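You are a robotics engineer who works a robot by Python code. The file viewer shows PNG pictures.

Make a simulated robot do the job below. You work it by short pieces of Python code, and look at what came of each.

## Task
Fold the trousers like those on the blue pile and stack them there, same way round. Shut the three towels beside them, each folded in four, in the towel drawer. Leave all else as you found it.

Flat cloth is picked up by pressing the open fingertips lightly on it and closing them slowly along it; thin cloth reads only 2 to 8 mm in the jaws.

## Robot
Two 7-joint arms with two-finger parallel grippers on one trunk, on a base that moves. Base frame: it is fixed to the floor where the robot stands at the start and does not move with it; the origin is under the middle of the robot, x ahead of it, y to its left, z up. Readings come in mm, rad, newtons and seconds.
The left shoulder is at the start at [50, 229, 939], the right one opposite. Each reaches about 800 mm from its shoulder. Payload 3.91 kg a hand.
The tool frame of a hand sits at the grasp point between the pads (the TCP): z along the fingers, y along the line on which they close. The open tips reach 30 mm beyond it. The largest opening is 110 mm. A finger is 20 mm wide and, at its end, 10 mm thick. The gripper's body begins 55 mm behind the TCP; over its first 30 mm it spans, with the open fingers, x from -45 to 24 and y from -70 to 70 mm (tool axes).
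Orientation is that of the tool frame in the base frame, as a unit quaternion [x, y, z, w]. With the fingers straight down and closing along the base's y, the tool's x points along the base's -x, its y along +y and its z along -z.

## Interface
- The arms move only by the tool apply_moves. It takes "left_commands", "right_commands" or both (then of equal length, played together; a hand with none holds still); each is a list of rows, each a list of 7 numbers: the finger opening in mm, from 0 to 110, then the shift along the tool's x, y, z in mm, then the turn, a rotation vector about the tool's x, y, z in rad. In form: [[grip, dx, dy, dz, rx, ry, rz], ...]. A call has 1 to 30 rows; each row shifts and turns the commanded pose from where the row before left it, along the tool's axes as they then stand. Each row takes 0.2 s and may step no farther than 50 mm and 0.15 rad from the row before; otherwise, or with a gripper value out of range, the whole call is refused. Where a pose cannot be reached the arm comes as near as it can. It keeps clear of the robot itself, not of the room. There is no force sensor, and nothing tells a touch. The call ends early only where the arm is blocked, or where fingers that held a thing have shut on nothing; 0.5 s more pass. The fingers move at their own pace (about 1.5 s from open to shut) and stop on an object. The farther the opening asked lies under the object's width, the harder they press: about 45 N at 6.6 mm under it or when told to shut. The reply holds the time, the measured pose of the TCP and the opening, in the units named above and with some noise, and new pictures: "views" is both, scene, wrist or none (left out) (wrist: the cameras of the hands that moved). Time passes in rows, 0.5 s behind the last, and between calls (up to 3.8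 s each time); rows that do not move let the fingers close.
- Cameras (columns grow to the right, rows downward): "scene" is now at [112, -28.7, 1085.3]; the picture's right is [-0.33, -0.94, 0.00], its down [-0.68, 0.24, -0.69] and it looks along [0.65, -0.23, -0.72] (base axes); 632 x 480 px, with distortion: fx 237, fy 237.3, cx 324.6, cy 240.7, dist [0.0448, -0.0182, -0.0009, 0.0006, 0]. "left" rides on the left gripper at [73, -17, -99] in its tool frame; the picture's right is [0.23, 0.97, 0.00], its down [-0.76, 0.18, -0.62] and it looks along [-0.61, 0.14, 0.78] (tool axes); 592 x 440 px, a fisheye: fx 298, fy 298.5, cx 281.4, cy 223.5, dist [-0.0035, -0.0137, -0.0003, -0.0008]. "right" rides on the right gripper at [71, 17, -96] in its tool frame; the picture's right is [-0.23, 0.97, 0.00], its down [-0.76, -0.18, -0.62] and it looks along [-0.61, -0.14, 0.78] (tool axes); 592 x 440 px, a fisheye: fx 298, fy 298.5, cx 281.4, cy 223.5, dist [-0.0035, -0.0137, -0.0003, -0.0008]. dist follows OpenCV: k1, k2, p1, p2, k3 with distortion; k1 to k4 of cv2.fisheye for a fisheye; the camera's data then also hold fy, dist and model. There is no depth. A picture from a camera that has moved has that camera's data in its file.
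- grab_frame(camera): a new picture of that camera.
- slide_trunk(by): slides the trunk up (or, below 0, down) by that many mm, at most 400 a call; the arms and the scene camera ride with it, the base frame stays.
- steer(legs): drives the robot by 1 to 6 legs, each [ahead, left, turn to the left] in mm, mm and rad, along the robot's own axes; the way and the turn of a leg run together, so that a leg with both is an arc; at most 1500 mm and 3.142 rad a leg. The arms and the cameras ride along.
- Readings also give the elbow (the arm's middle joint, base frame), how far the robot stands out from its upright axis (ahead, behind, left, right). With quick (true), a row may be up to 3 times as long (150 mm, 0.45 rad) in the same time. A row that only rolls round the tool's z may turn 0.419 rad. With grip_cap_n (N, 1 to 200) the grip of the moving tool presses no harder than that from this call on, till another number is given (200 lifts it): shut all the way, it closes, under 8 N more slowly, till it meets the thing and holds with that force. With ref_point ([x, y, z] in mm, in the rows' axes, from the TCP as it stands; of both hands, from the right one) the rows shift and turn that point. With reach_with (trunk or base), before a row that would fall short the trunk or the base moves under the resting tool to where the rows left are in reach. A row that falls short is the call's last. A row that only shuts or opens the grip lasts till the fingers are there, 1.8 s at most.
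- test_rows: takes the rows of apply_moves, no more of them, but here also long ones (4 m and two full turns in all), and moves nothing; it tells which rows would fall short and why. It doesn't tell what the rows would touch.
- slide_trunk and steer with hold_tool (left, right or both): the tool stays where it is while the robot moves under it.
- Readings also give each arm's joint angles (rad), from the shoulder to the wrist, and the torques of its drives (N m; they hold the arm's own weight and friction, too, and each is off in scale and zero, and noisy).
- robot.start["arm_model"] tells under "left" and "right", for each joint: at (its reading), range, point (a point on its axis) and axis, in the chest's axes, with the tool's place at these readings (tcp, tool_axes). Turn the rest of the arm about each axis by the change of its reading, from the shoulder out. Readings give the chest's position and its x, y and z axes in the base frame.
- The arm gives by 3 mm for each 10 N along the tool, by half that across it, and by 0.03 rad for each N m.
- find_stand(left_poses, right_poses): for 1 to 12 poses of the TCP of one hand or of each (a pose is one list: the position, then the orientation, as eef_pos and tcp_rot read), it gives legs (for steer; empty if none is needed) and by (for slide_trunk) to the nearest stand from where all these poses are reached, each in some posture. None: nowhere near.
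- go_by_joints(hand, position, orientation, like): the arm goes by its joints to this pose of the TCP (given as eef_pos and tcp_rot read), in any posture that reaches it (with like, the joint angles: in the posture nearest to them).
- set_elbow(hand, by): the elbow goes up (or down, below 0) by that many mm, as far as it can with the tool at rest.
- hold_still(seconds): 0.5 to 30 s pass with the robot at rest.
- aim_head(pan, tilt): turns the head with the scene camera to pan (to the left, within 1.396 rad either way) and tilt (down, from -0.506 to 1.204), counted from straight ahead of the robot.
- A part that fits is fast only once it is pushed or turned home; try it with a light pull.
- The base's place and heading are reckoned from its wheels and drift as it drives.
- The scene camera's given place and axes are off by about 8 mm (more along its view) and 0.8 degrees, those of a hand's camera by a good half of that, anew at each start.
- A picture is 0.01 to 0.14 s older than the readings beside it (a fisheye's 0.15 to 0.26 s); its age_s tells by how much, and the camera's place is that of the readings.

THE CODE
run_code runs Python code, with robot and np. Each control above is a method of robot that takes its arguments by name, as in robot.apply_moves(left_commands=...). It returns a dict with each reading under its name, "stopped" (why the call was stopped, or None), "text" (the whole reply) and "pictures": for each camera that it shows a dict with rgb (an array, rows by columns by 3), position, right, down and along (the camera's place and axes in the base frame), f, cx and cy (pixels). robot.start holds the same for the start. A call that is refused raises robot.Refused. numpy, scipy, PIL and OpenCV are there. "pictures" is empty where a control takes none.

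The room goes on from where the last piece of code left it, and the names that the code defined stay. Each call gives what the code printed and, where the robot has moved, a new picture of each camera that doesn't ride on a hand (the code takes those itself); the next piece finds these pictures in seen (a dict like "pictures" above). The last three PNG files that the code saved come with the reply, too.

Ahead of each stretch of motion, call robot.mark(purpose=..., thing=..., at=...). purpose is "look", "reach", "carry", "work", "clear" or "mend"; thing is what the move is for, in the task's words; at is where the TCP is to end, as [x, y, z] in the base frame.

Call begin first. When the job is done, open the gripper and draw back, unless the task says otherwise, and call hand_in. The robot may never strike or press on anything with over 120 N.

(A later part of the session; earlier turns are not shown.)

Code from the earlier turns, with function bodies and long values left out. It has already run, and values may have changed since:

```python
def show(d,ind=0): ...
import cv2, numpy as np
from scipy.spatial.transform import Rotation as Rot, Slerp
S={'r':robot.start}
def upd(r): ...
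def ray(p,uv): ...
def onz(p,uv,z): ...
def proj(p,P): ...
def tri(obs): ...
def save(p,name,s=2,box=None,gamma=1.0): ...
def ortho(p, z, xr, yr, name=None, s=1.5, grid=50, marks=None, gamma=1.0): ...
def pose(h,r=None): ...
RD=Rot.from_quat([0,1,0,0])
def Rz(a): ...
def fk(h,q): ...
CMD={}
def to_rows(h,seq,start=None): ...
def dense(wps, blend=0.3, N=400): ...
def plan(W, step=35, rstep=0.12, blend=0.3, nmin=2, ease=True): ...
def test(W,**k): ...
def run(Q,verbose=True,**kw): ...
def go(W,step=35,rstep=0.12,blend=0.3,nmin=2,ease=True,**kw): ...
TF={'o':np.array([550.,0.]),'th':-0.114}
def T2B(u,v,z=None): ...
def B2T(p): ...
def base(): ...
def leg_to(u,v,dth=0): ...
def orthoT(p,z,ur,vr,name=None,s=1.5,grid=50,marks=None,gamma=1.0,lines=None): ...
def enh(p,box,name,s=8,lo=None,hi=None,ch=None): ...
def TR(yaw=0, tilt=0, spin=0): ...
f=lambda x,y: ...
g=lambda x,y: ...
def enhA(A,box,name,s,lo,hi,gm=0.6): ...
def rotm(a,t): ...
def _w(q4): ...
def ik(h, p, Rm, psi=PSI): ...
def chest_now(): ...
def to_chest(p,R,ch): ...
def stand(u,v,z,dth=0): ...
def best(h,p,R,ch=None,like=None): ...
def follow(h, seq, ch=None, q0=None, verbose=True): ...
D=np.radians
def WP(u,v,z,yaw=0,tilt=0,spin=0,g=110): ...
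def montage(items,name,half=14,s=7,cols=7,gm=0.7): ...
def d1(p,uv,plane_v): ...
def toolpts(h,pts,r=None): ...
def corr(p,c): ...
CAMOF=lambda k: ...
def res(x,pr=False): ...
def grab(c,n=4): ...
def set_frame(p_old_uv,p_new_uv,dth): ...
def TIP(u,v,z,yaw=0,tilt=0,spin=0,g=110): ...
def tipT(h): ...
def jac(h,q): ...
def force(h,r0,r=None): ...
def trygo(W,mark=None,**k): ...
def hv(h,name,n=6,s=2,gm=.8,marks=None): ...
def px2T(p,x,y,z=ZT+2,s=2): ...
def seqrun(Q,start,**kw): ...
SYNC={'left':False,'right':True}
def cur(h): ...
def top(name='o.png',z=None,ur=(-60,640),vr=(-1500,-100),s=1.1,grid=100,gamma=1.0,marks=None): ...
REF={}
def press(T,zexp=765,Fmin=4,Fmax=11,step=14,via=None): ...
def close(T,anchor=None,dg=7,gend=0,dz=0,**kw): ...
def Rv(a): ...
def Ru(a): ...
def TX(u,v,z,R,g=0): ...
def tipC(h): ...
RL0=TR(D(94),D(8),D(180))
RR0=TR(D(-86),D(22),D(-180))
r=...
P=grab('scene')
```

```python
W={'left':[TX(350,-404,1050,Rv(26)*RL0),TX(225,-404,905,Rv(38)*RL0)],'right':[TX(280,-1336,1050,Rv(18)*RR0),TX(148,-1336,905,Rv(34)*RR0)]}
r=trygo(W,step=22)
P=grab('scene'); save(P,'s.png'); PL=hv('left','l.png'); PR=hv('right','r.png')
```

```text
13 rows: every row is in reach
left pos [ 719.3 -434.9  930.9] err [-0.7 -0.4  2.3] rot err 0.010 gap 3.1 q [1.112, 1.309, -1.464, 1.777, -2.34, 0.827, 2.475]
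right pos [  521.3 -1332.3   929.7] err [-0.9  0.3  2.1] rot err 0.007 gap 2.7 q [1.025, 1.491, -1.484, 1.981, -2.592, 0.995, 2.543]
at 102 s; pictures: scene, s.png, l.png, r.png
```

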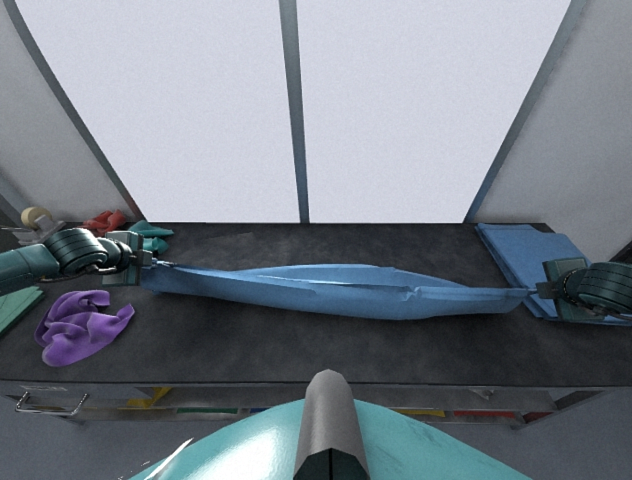

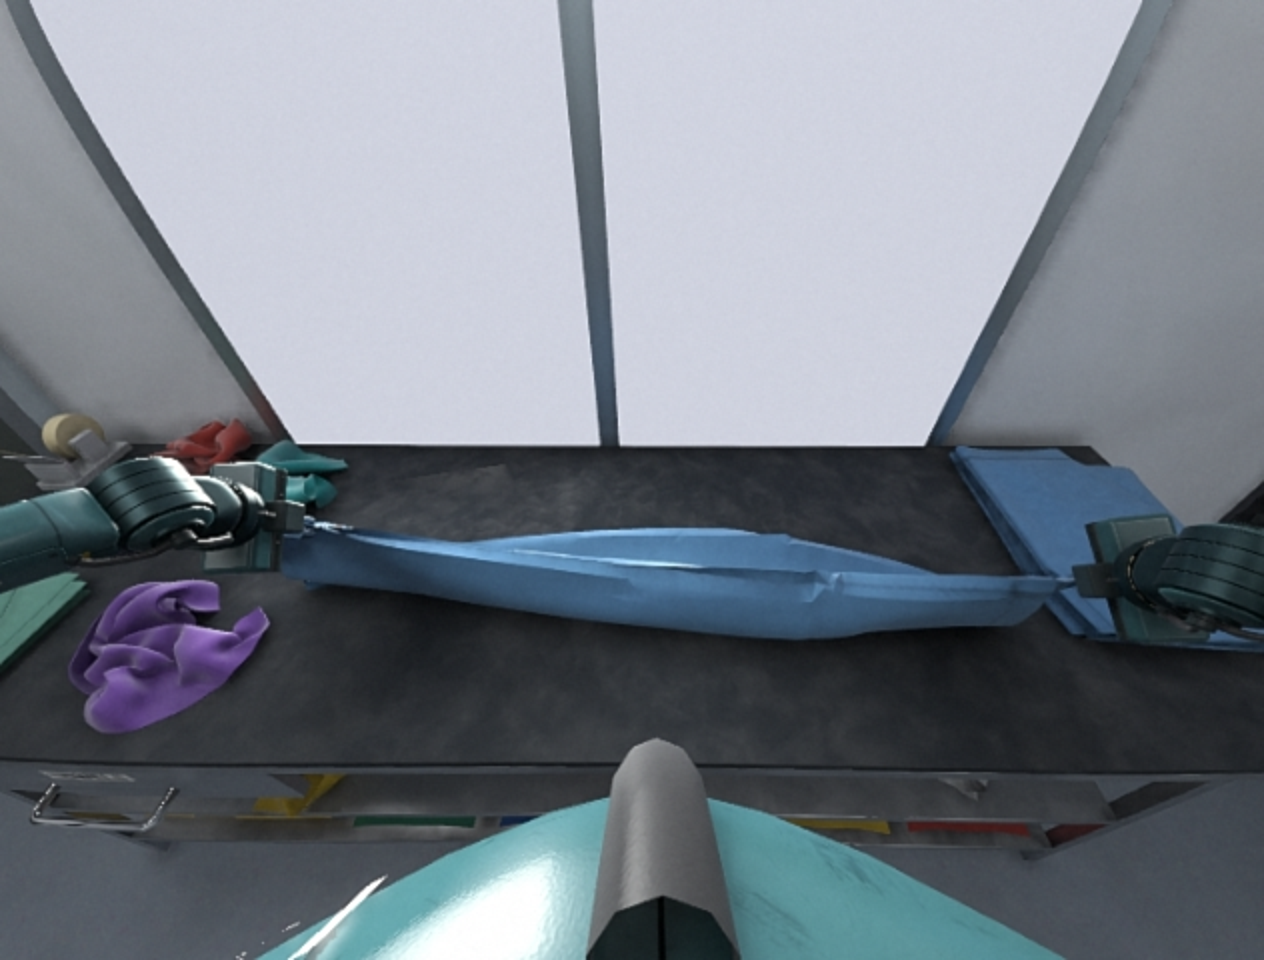

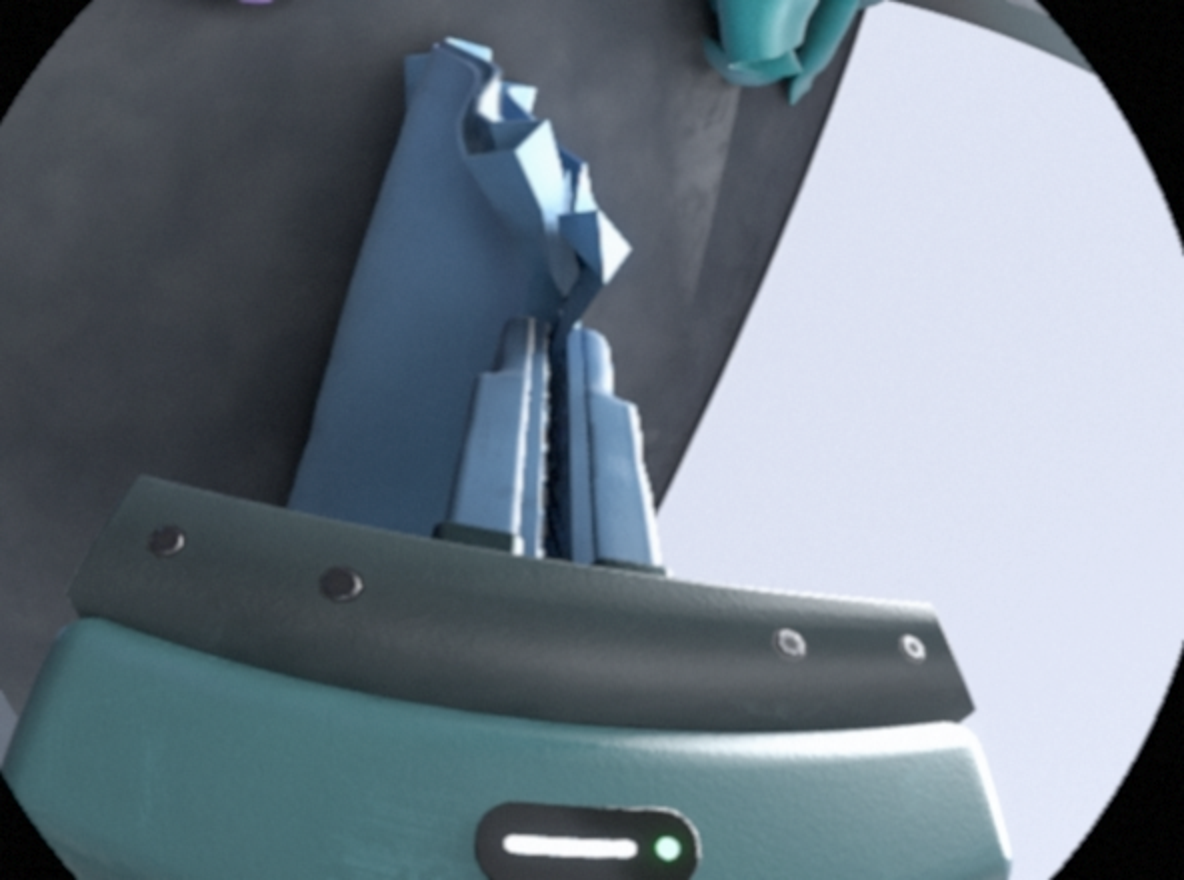

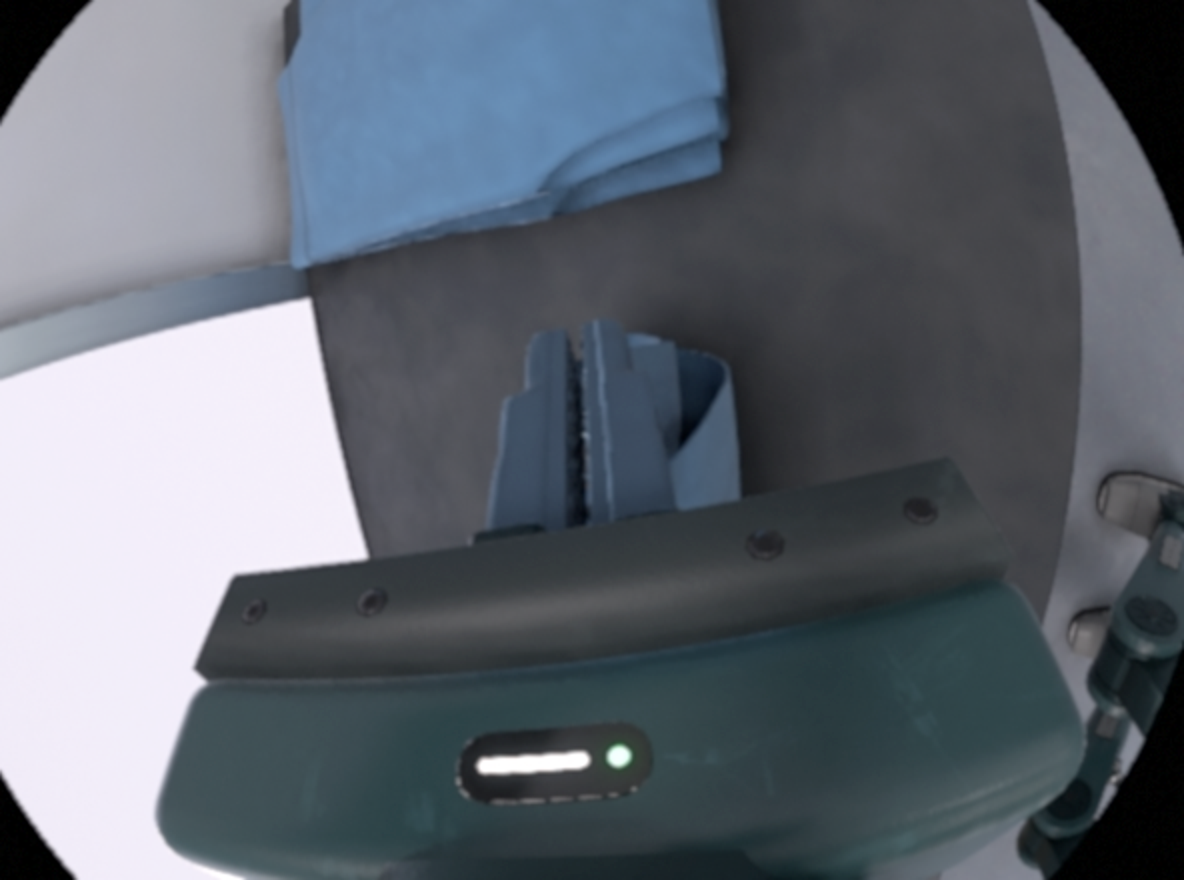

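```python
print(S['r']['text']); print(tipC('left'),tipC('right'))
W={'left':[TX(150,-404,825,Rv(42)*RL0),TX(72,-404,779,Rv(48)*RL0)],'right':[TX(70,-1336,828,Rv(40)*RR0),TX(-6,-1336,780,Rv(48)*RR0)]}
r=test(W,step=20)
Q=plan(W,step=20)
for z in [1220,1120,1060,1000]:
    c=chest_now(); c[0][2]=z
    for h in W: print(z,best(h,*W[h][-1][:2],c))
save(grab('scene'),'s.png')
```

```text
time: 100.7
left_eef_pos: [719.3, -434.9, 930.9]
left_tcp_rot: [0.677, 0.661, 0.252, 0.203]
left_finger_gap: 3.1
left_joint angles: [1.112, 1.309, -1.464, 1.777, -2.34, 0.827, 2.475]
left_joint torques: [10.18, 5.67, 7.66, 0.54, -0.45, -0.27, -0.14]
left_elbow: [359.7, -295.2, 1173.9]
right_eef_pos: [521.3, -1332.3, 929.7]
right_tcp_rot: [-0.6, 0.721, -0.344, 0.048]
right_finger_gap: 2.7
right_joint angles: [1.025, 1.491, -1.484, 1.981, -2.592, 0.995, 2.543]
right_joint torques: [7.4, 6.89, 6.33, -0.38, -0.71, 0.32, 0.04]
right_elbow: [169.0, -1339.1, 1195.2]
left joints allow a turn about the tool's z of: [5.76, -0.524]
right joints allow a turn about the tool's z of: [0.349, -5.585]
trunk travel left (down, up): [-437.0, 66.0]
robot x, y, heading: [151.7, -795.7, -0.132]
stands out: [540.0, 300.0, 580.0, 600.0]
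chest position: [152.5, -795.2, 1216.4]
chest axes: [[0.9911, -0.1328, -0.0002], [0.1328, 0.9911, 0.0], [0.0002, 0.0, 1.0]]
head pan, tilt: [-0.002, 0.749]
[ 224.2 -404.5  907.2] [  147.  -1335.7   906.9]
12 rows: right hand would fall short: row 4, 5, 6, 7, 8, 9, 10, 11, 12 (row 4: joint 5 at its end (1 is at the shoulder); short by 12.0 mm and 0.017 rad; another posture of the arm reaches the last pose; with reach_with the robot looks for a place from which the rows are in reach)
1220 d 383 | m 0.27 q [-0.31 -0.02  0.63  1.92 -2.59  0.9   0.99] el [ -28.  236. -301.] | m 0.89 q [-0.16  1.37 -0.8   1.92 -0.42 -0.64  0.3 ] el [ 52. 530. -77.]
1220 d 370 | m 0.34 q [ 0.07  1.48 -1.33  1.97  2.52  1.02 -2.65] el [  58. -536.  -48.] | m 0.84 q [ 0.07  1.48 -1.33  1.97 -0.62 -1.02  0.49] el [  58. -536.  -48.]
1120 d 313 | m 0.25 q [-0.43  0.27  0.55  2.2  -2.61  1.08  1.43] el [ -57.  322. -276.] | m 0.61 q [-0.4   0.23  0.57  2.2   0.53 -1.1  -1.76] el [ -51.  311. -282.]
1120 d 293 | m 0.24 q [-0.58  1.92 -0.74  2.27  2.62  1.12 -2.44] el [ 113. -525.   69.] | m 0.54 q [-0.58  1.92 -0.74  2.27 -0.52 -1.12  0.7 ] el [ 113. -525.   69.]
1060 d 280 | m 0.32 q [-0.53  0.57  0.56  2.32 -2.54  1.12  1.75] el [ -66.  405. -229.] | m 0.49 q [-0.18  0.11  0.72  2.32  0.52 -1.44 -1.91] el [  10.  275. -305.]
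1060 d 254 | m 0.24 q [-0.7   2.32 -0.77  2.42  2.63  1.21 -2.08] el [ 190. -466.  145.] | m 0.40 q [-0.75  0.32  0.76  2.42  0.46 -0.98 -1.63] el [-138. -339. -222.]
1000 d 257 | m 0.41 q [-0.34  0.53  0.67  2.41 -2.45  1.42  1.68] el [ -23.  397. -251.] | m 0.41 q [-0.14  0.31  0.71  2.41  0.6  -1.6  -1.7 ] el [  24.  336. -290.]
1000 out of reach
at 102 s; pictures: scene, s.png
```

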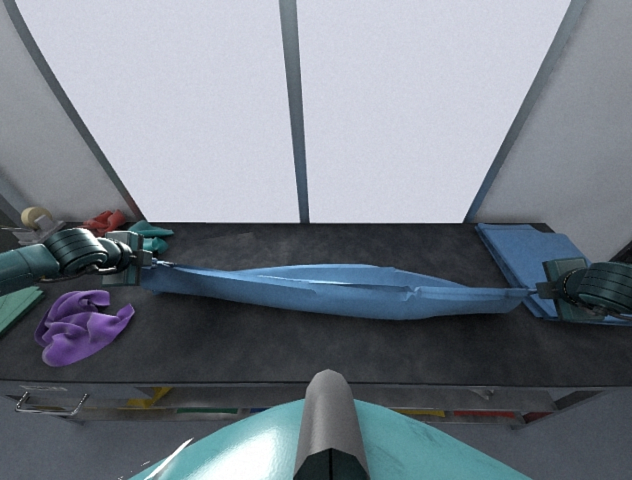

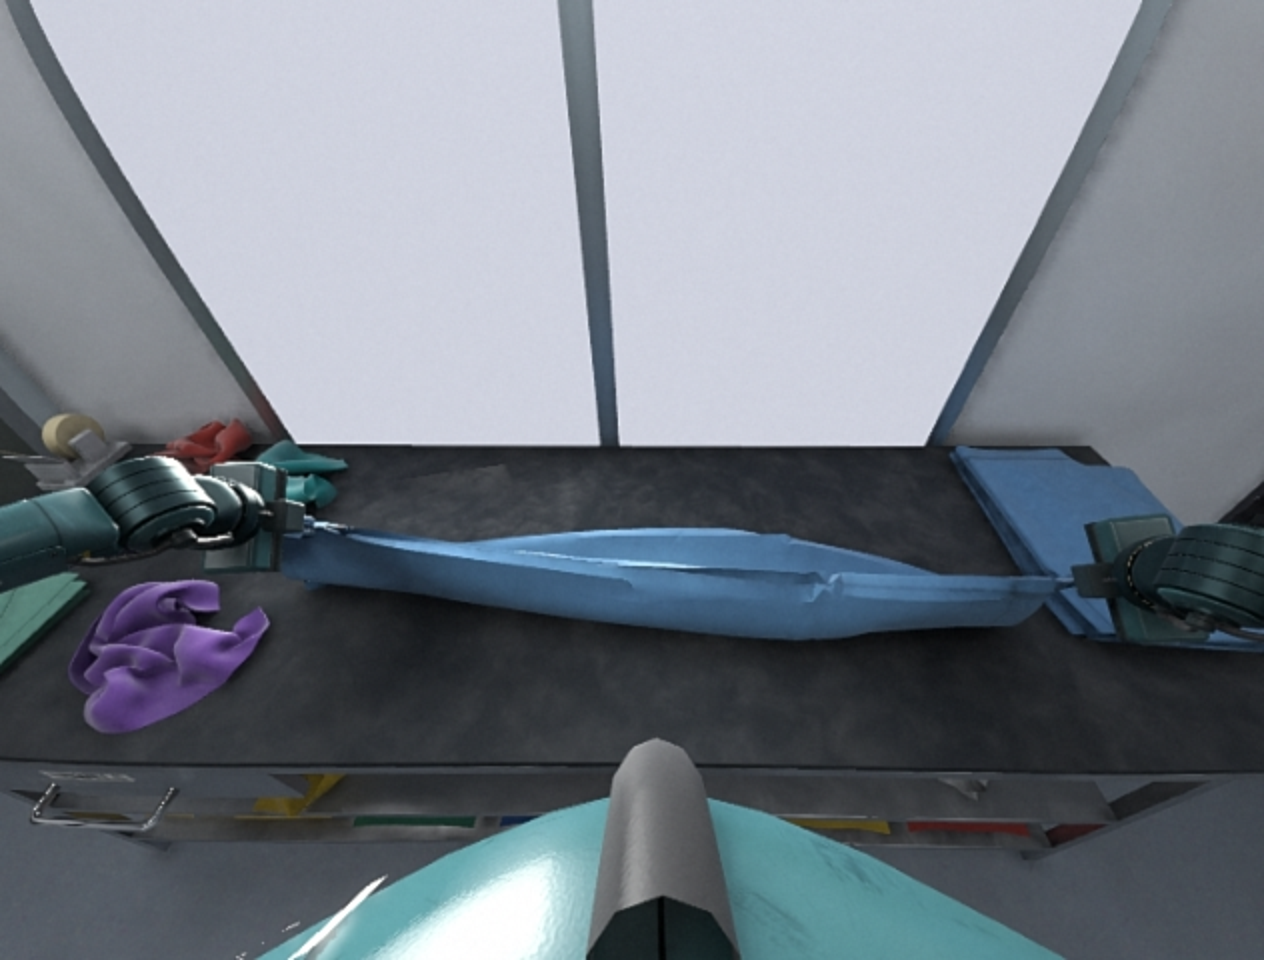

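```python
for tl,tr in [(40,28),(35,20),(30,12),(25,5)]:
    W={'left':[TX(150,-404,825,Rv((38+tl)/2)*RL0),TX(72,-404,779,Rv(tl)*RL0)],'right':[TX(70,-1336,828,Rv((34+tr)/2-4)*RR0),TX(-6,-1336,780,Rv(tr)*RR0)]}
    print(tl,tr); r=test(W,step=20)
```

```text
40 28
12 rows: right hand would fall short: row 9, 10, 11, 12 (row 9: joint 5 at its end (1 is at the shoulder); short by 17.0 mm and 0.0 rad; another posture of the arm reaches the last pose; with reach_with the robot looks for a place from which the rows are in reach)
35 20
11 rows: every row is in reach
30 12
11 rows: every row is in reach
25 5
11 rows: every row is in reach
at 102 s; pictures: scene
```

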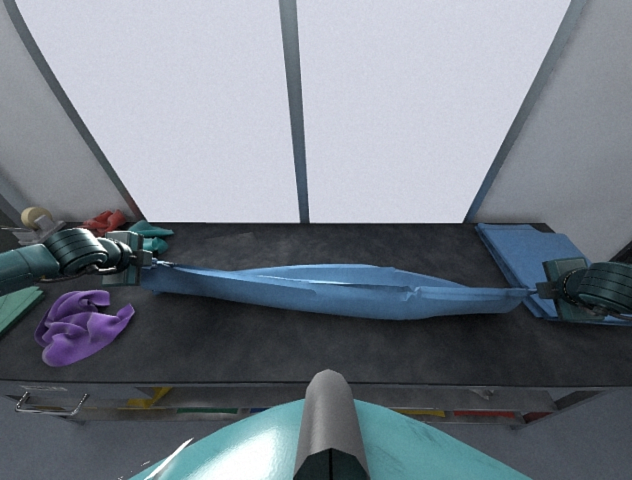

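```python
W={'left':[TX(150,-404,850,Rv(38)*RL0),TX(88,-404,790,Rv(38)*RL0)],'right':[TX(70,-1336,850,Rv(24)*RR0),TX(8,-1336,792,Rv(19)*RR0)]}
r=trygo(W,('work','trousers: lay down leg on leg'),step=18)
P=top(ur=(-120,480)); PL=hv('left','l.png'); PR=hv('right','r.png')
```

```text
11 rows: every row is in reach
left pos [ 583.4 -414.9  815.4] err [-0.8  1.1  1.8] rot err 0.005 gap 3.1 q [-0.433, 1.203, -0.22, 1.951, -2.861, 0.707, 2.594]
right pos [  389.2 -1314.6   820.1] err [-0.6  0.   2.1] rot err 0.003 gap 2.7 q [0.777, 1.545, -1.662, 2.044, -2.761, 0.934, 2.71]
at 105 s; pictures: scene, o.png, l.png, r.png
```

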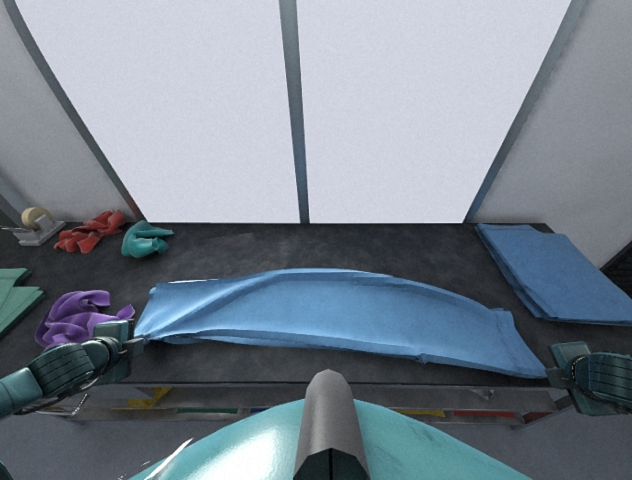

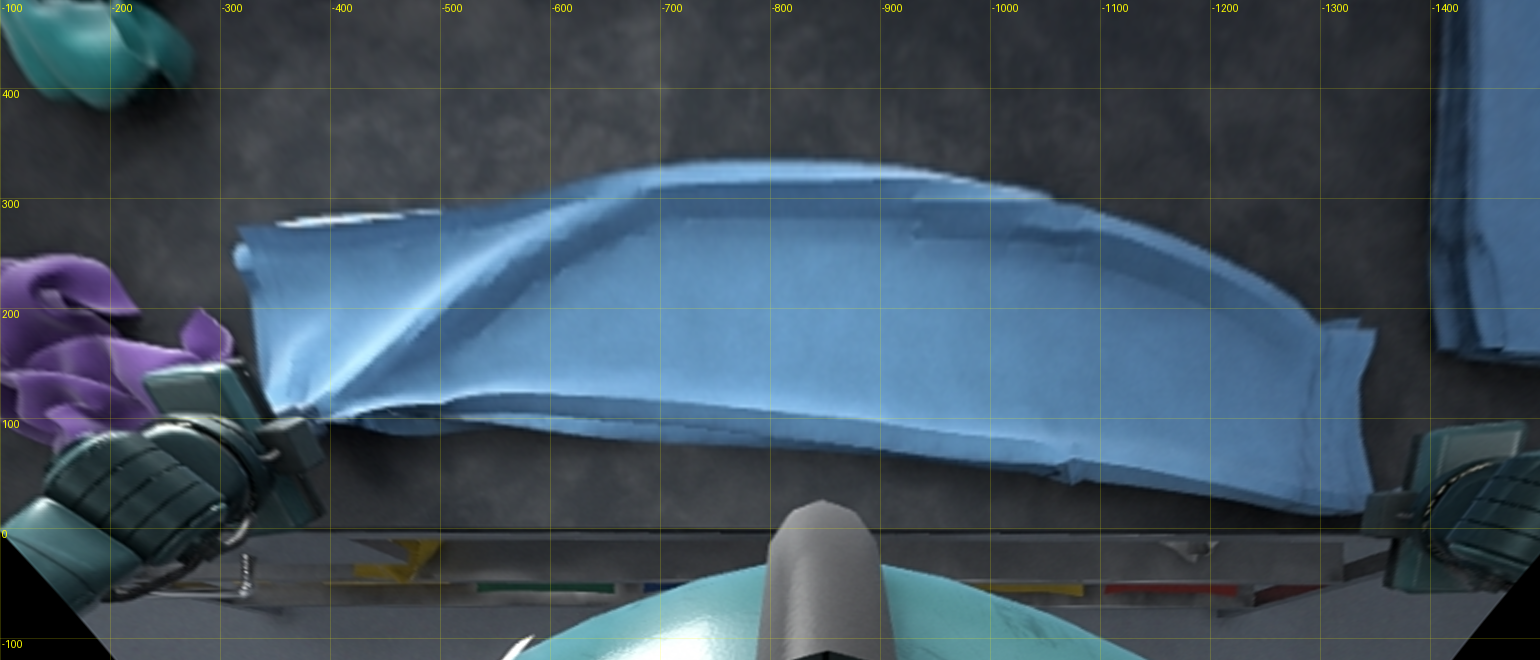

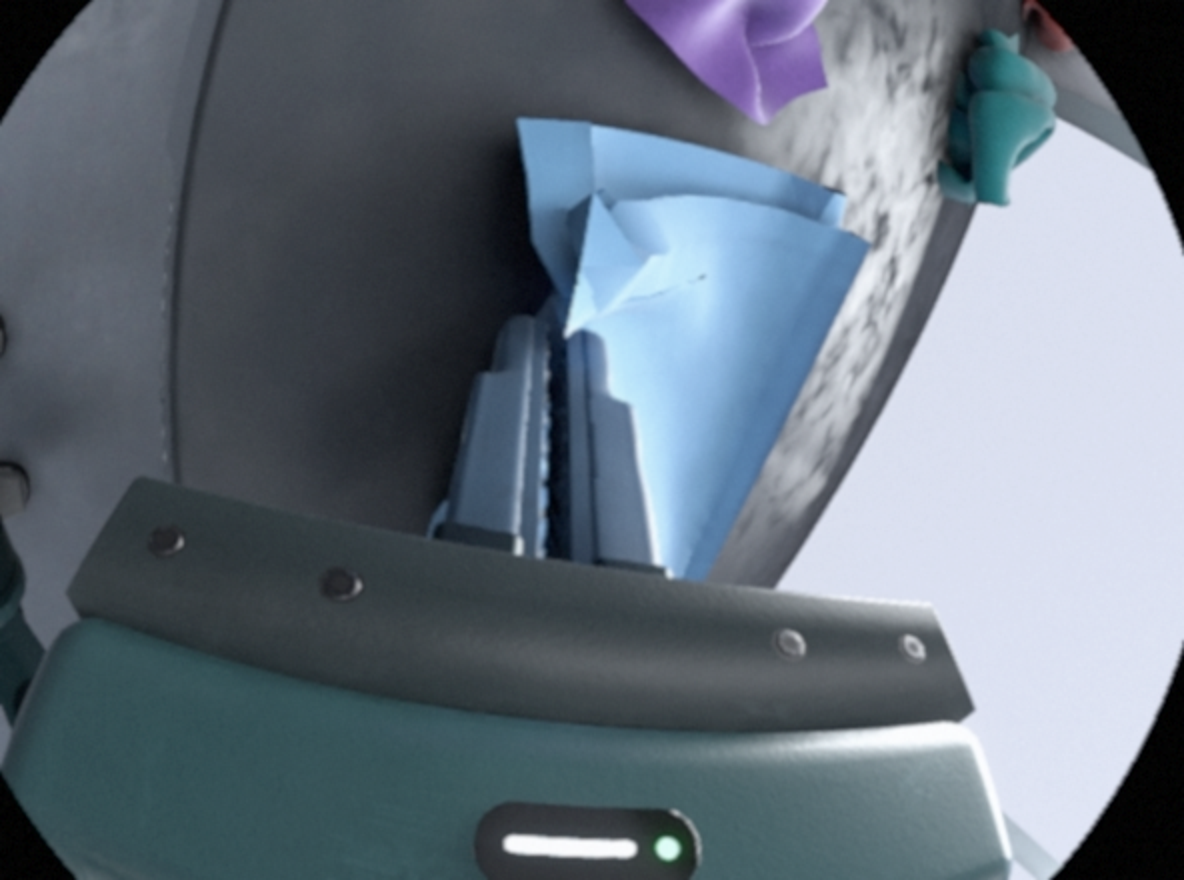

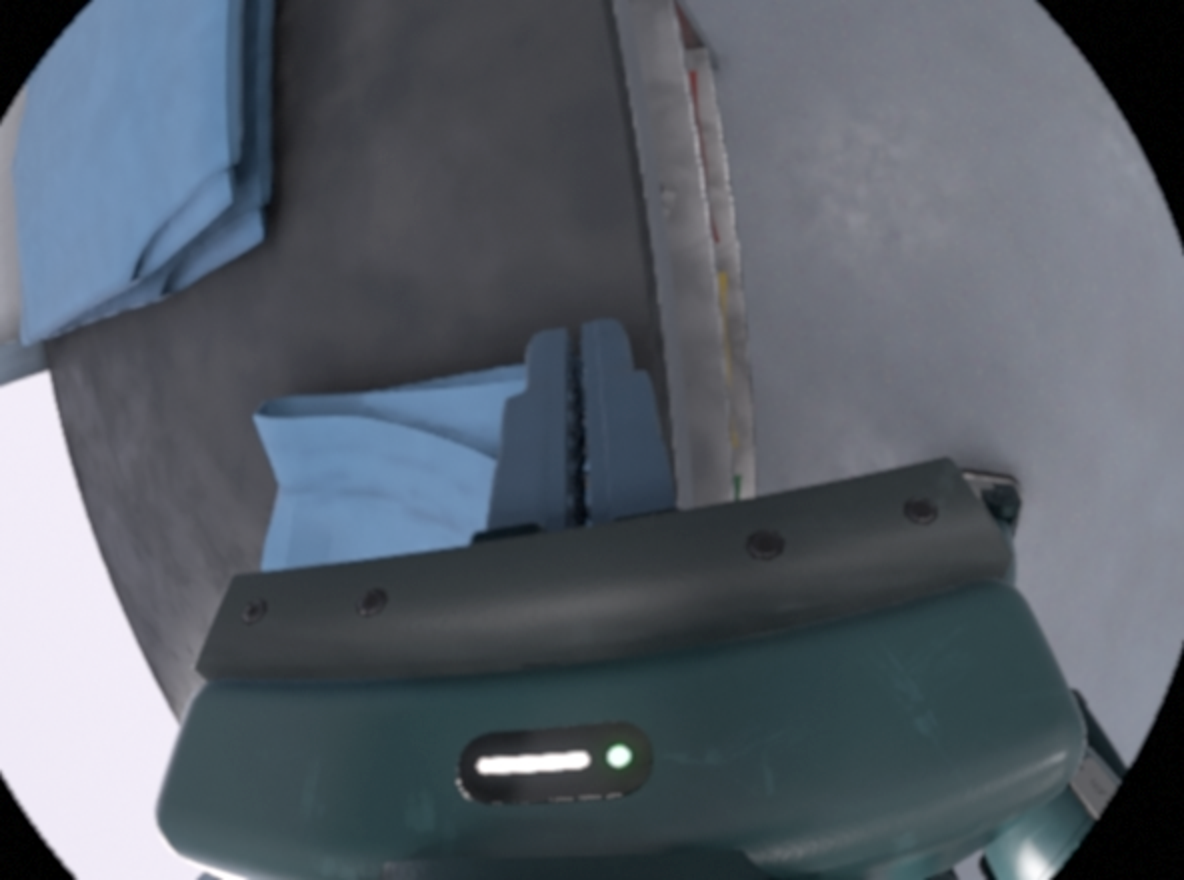

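```python
W={'left':[TX(125,-404,850,Rv(36)*RL0),TX(200,-404,870,Rv(34)*RL0),TX(165,-404,800,Rv(36)*RL0),TX(148,-405,780,Rv(36)*RL0)],
   'right':[TX(45,-1336,850,Rv(20)*RR0),TX(122,-1336,870,Rv(24)*RR0),TX(86,-1336,802,Rv(26)*RR0),TX(68,-1335,783,Rv(26)*RR0)]}
r=trygo(W,('mend','trousers: straighten the strip'),step=18)
P=top(ur=(-120,480)); PL=hv('left','l.png')
```

```text
15 rows: every row is in reach
left pos [ 642.5 -423.9  807.1] err [-1.9  1.3  2.9] rot err 0.008 gap 3.1 q [-0.098, 1.016, -0.319, 1.77, -2.683, 0.833, 2.258]
right pos [  445.6 -1321.4   809.5] err [-0.7 -0.1  1.8] rot err 0.004 gap 2.7 q [0.831, 1.424, -1.67, 1.908, -2.834, 0.901, 2.794]
at 109 s; pictures: scene, o.png, l.png
```

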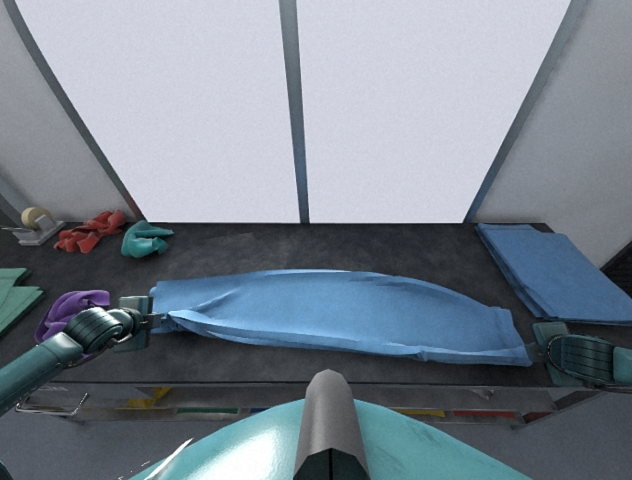

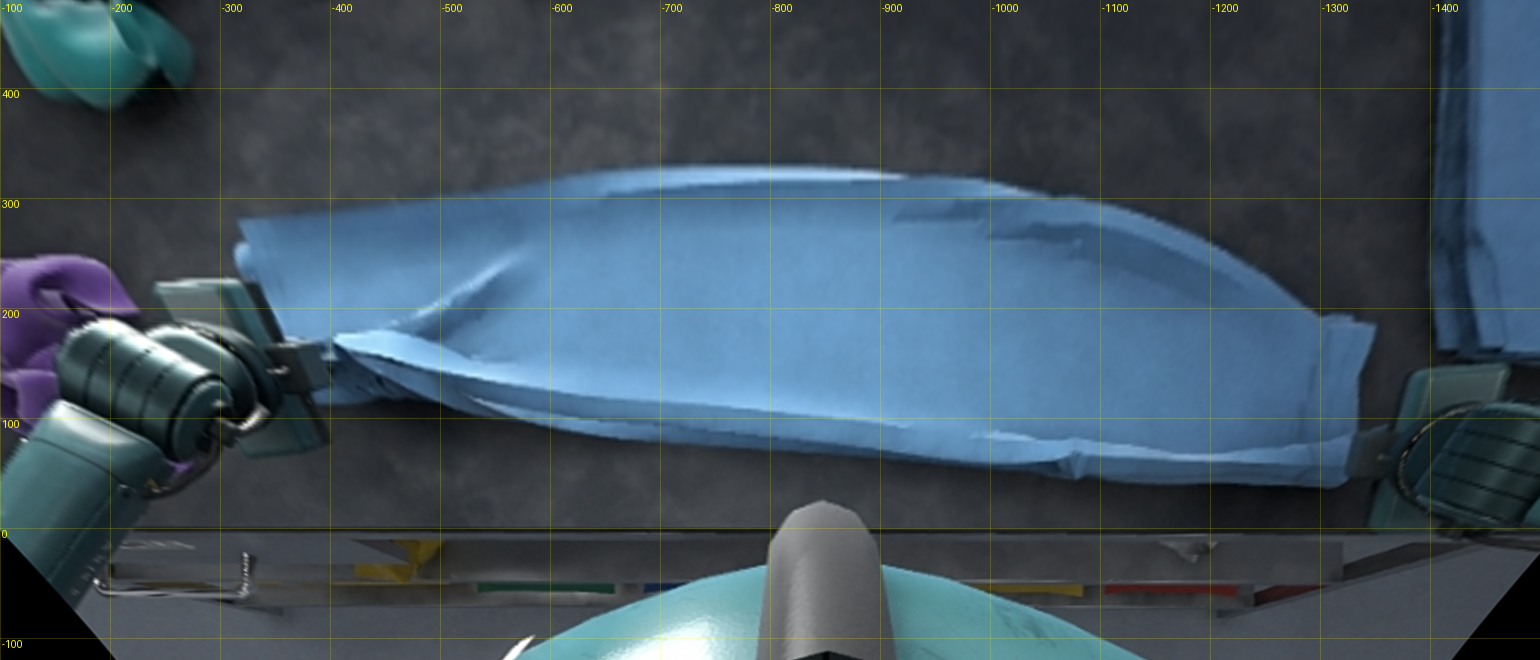

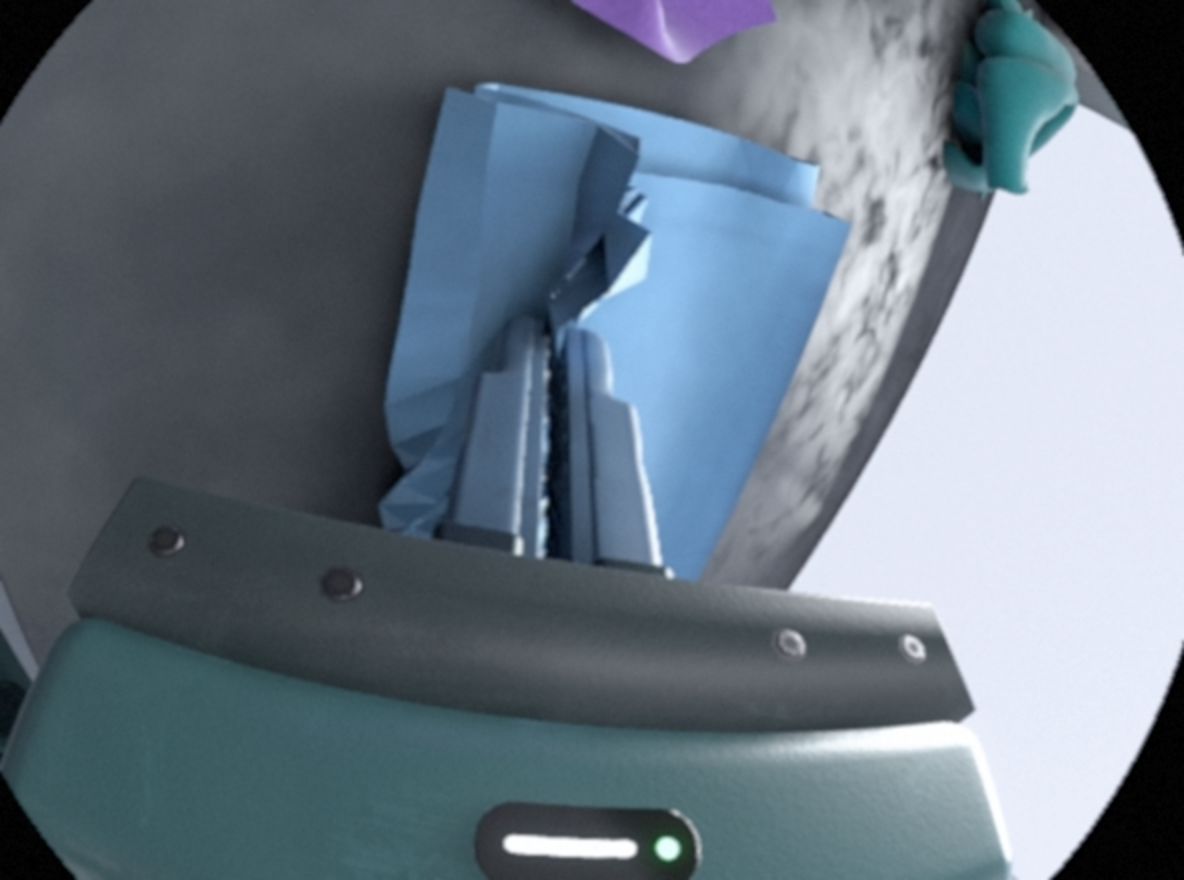

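```python
ra=S['r']
W={'left':[TX(125,-402,790,Rv(36)*RL0),TX(100,-397,783,Rv(36)*RL0)],
   'right':[TX(45,-1345,792,Rv(20)*RR0),TX(20,-1357,787,Rv(18)*RR0)]}
r=trygo(W,('mend','trousers: straighten the strip'),step=10)
print(force('left',ra),force('right',ra))
P=top(ur=(-120,480)); PL=hv('left','l.png'); PR=hv('right','r.png')
```

```text
7 rows: every row is in reach
left pos [ 596.9 -410.4  810.1] err [-1.   0.4  2.9] rot err 0.006 gap 3.1 q [-0.358, 1.119, -0.195, 1.89, -2.737, 0.757, 2.391]
right pos [  400.1 -1334.5   815.3] err [0.8 2.6 2.1] rot err 0.007 gap 2.7 q [0.82, 1.527, -1.676, 1.958, -2.69, 0.883, 2.634]
[-1.4 -2.8  3.6] [ 3.3  4.9 -2.5]
at 110 s; pictures: scene, o.png, l.png, r.png
```

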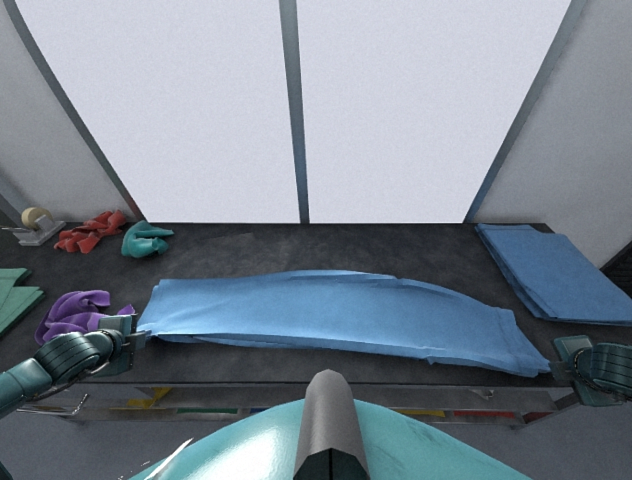

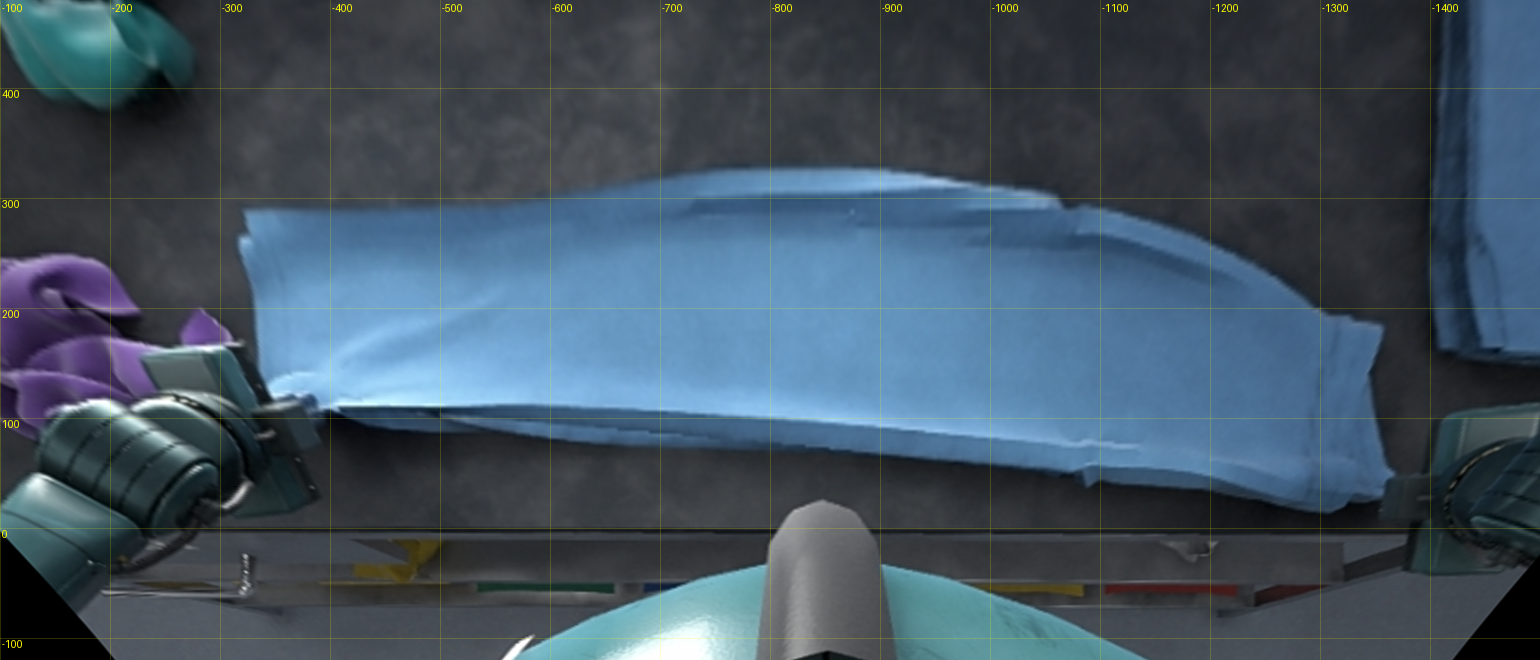

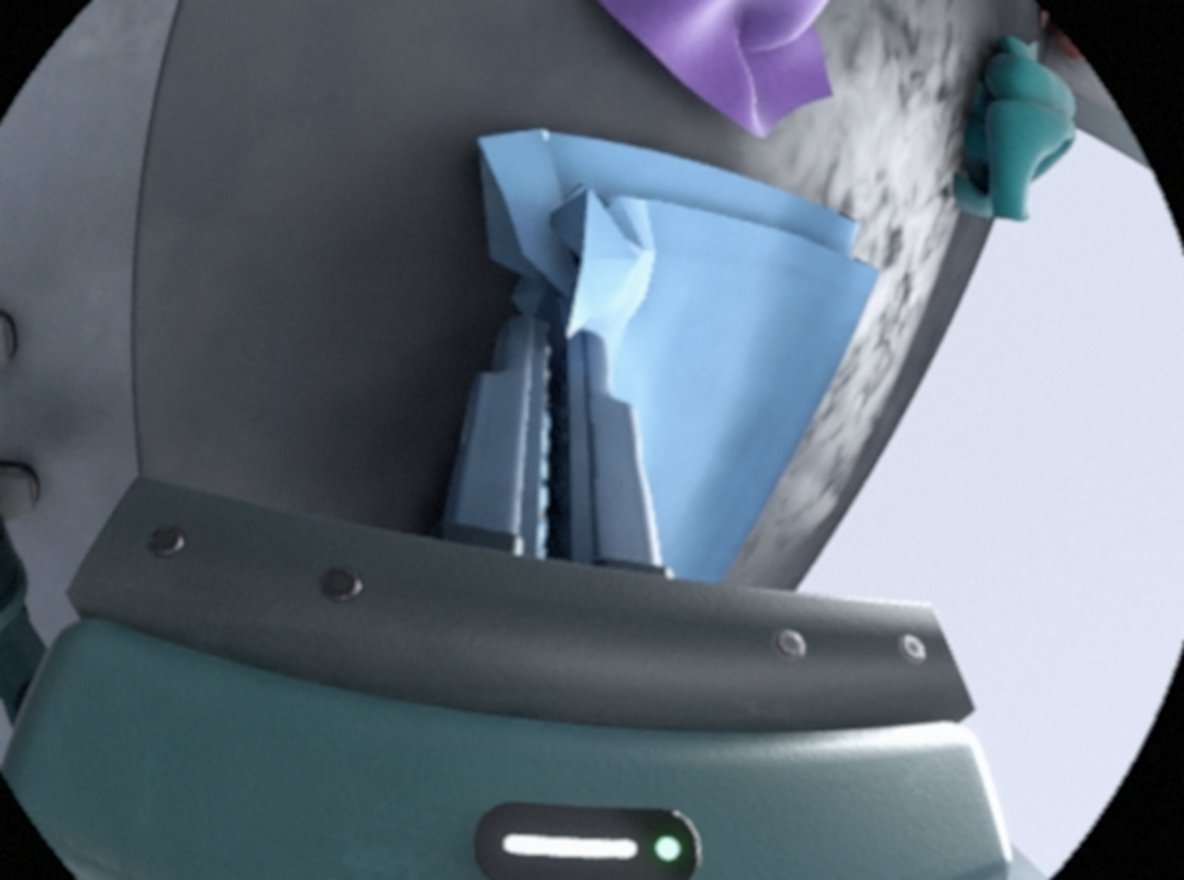

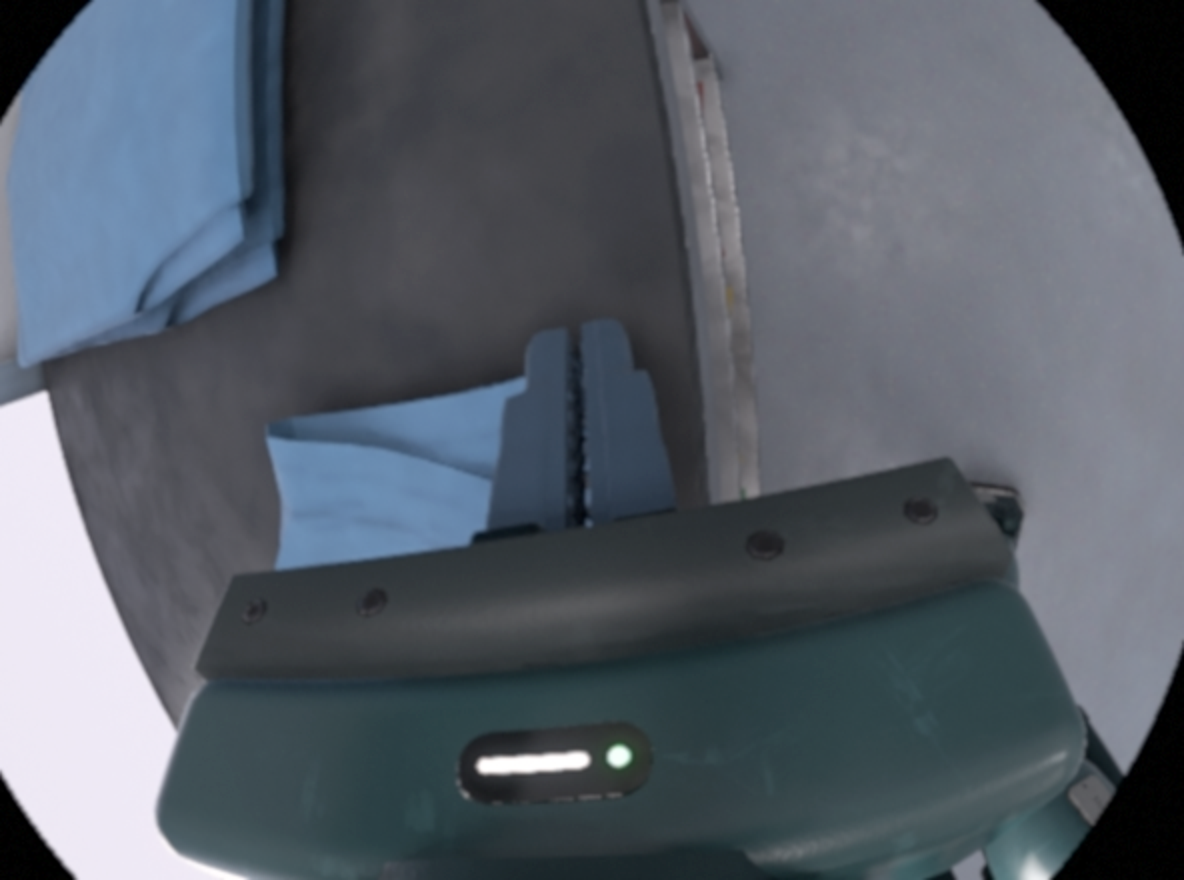

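```python
robot.mark(purpose='clear',thing='trousers: waist',at=list(T2B(20,-1290,900)))
Rr=Rv(18)*RR0
Q={'right':[TX(21,-1349,784,Rr,0),TX(21,-1349,783,Rr,14),TX(19,-1350,784,Rr,28),TX(14,-1356,792,Rr,36),TX(8,-1362,812,Rr,40),TX(2,-1360,840,Rr,44)]}
r=seqrun(Q,CMD)
SYNC['right']=True
r=trygo({'right':[TIP(60,-1290,880,-45,15,-180,55),TIP(120,-1170,900,-10,12,-180,62)]},rstep=.14)
P=top(ur=(-120,480)); PL=hv('left','l.png')
def RLf(roll,tilt): return Rv(tilt)*Rz(TF['th'])*Rz(D(274-roll))*RD
def hemfold(n=12,uL=(100,115),vL=(-400,-832),uR=(245,262),vR=(-375,-857),zL=(783,800),zR=(764,790)):
    L=[];Rr=[]
    for k in range(1,n+1):
        a=np.pi*k/n; s=(1-np.cos(a))/2; hh=np.sin(a)
        tl=np.interp(k/n,[0,.25,.75,1],[36,60,60,45])
        L.append(TX(np.interp(s,[0,1],uL),np.interp(s,[0,1],vL),np.interp(s,[0,1],zL)+160*hh,Ru(8*(1-2*s))*RLf(180*np.interp(k/n,[0,.1,.85,1],[0,.05,1,1]),tl)))
        Rr.append(TX(np.interp(s,[0,1],uR),np.interp(s,[0,1],vR),np.interp(s,[0,1],zR)+195*hh,Ru(np.interp(k/n,[0,.2,.9,1],[0,0,35,35]))*TR(0,D(15),D(-180))))
    return L,Rr
L,Rr=hemfold()
for (bv,hd,z) in [(-620,30,1080),(-620,30,1150),(-600,35,1150),(-650,25,1080),(-600,25,1100)]:
    c=stand(-315,bv,z,D(hd)); print(bv,hd,z)
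    follow('left',[CMD['left']]+L,c); follow('right',[TIP(245,-350,762,0,15,-180)]+Rr,c)
```

```text
12 rows: every row is in reach
right pos [  536.  -1179.4   932. ] err [ 1.3 -0.7  0.6] rot err 0.004 gap 62.8 q [1.112, 1.215, -1.363, 1.976, -1.977, 1.307, 0.976]
-620 30 1080
left row 7 no posture
right margin 0.43 first [ 1.38  0.03 -1.58  0.8  -1.95  1.37  1.35] last [ 1.83  1.85 -2.13  1.74 -1.14  0.82  0.25]
-620 30 1150
left row 7 no posture
right margin 0.34 first [ 1.26 -0.05 -1.59  0.61 -2.01  1.23  1.29] last [ 1.01  1.67 -1.69  1.63 -0.67  0.51 -0.15]
-600 35 1150
left row 7 no posture
right margin 0.61 first [ 1.25  0.22 -1.57  0.96 -2.06  1.29  1.45] last [ 1.18  1.81 -1.92  1.61 -0.51  0.54 -0.34]
-650 25 1080
left row 8 no posture
right row 0 out of reach
-600 25 1100
left row 7 no posture
right margin 0.33 first [ 1.33 -0.07 -1.55  0.71 -2.01  1.33  1.28] last [ 1.71  1.67 -2.13  1.64 -0.97  0.73  0.11]
at 115 s; pictures: scene, o.png, l.png
```

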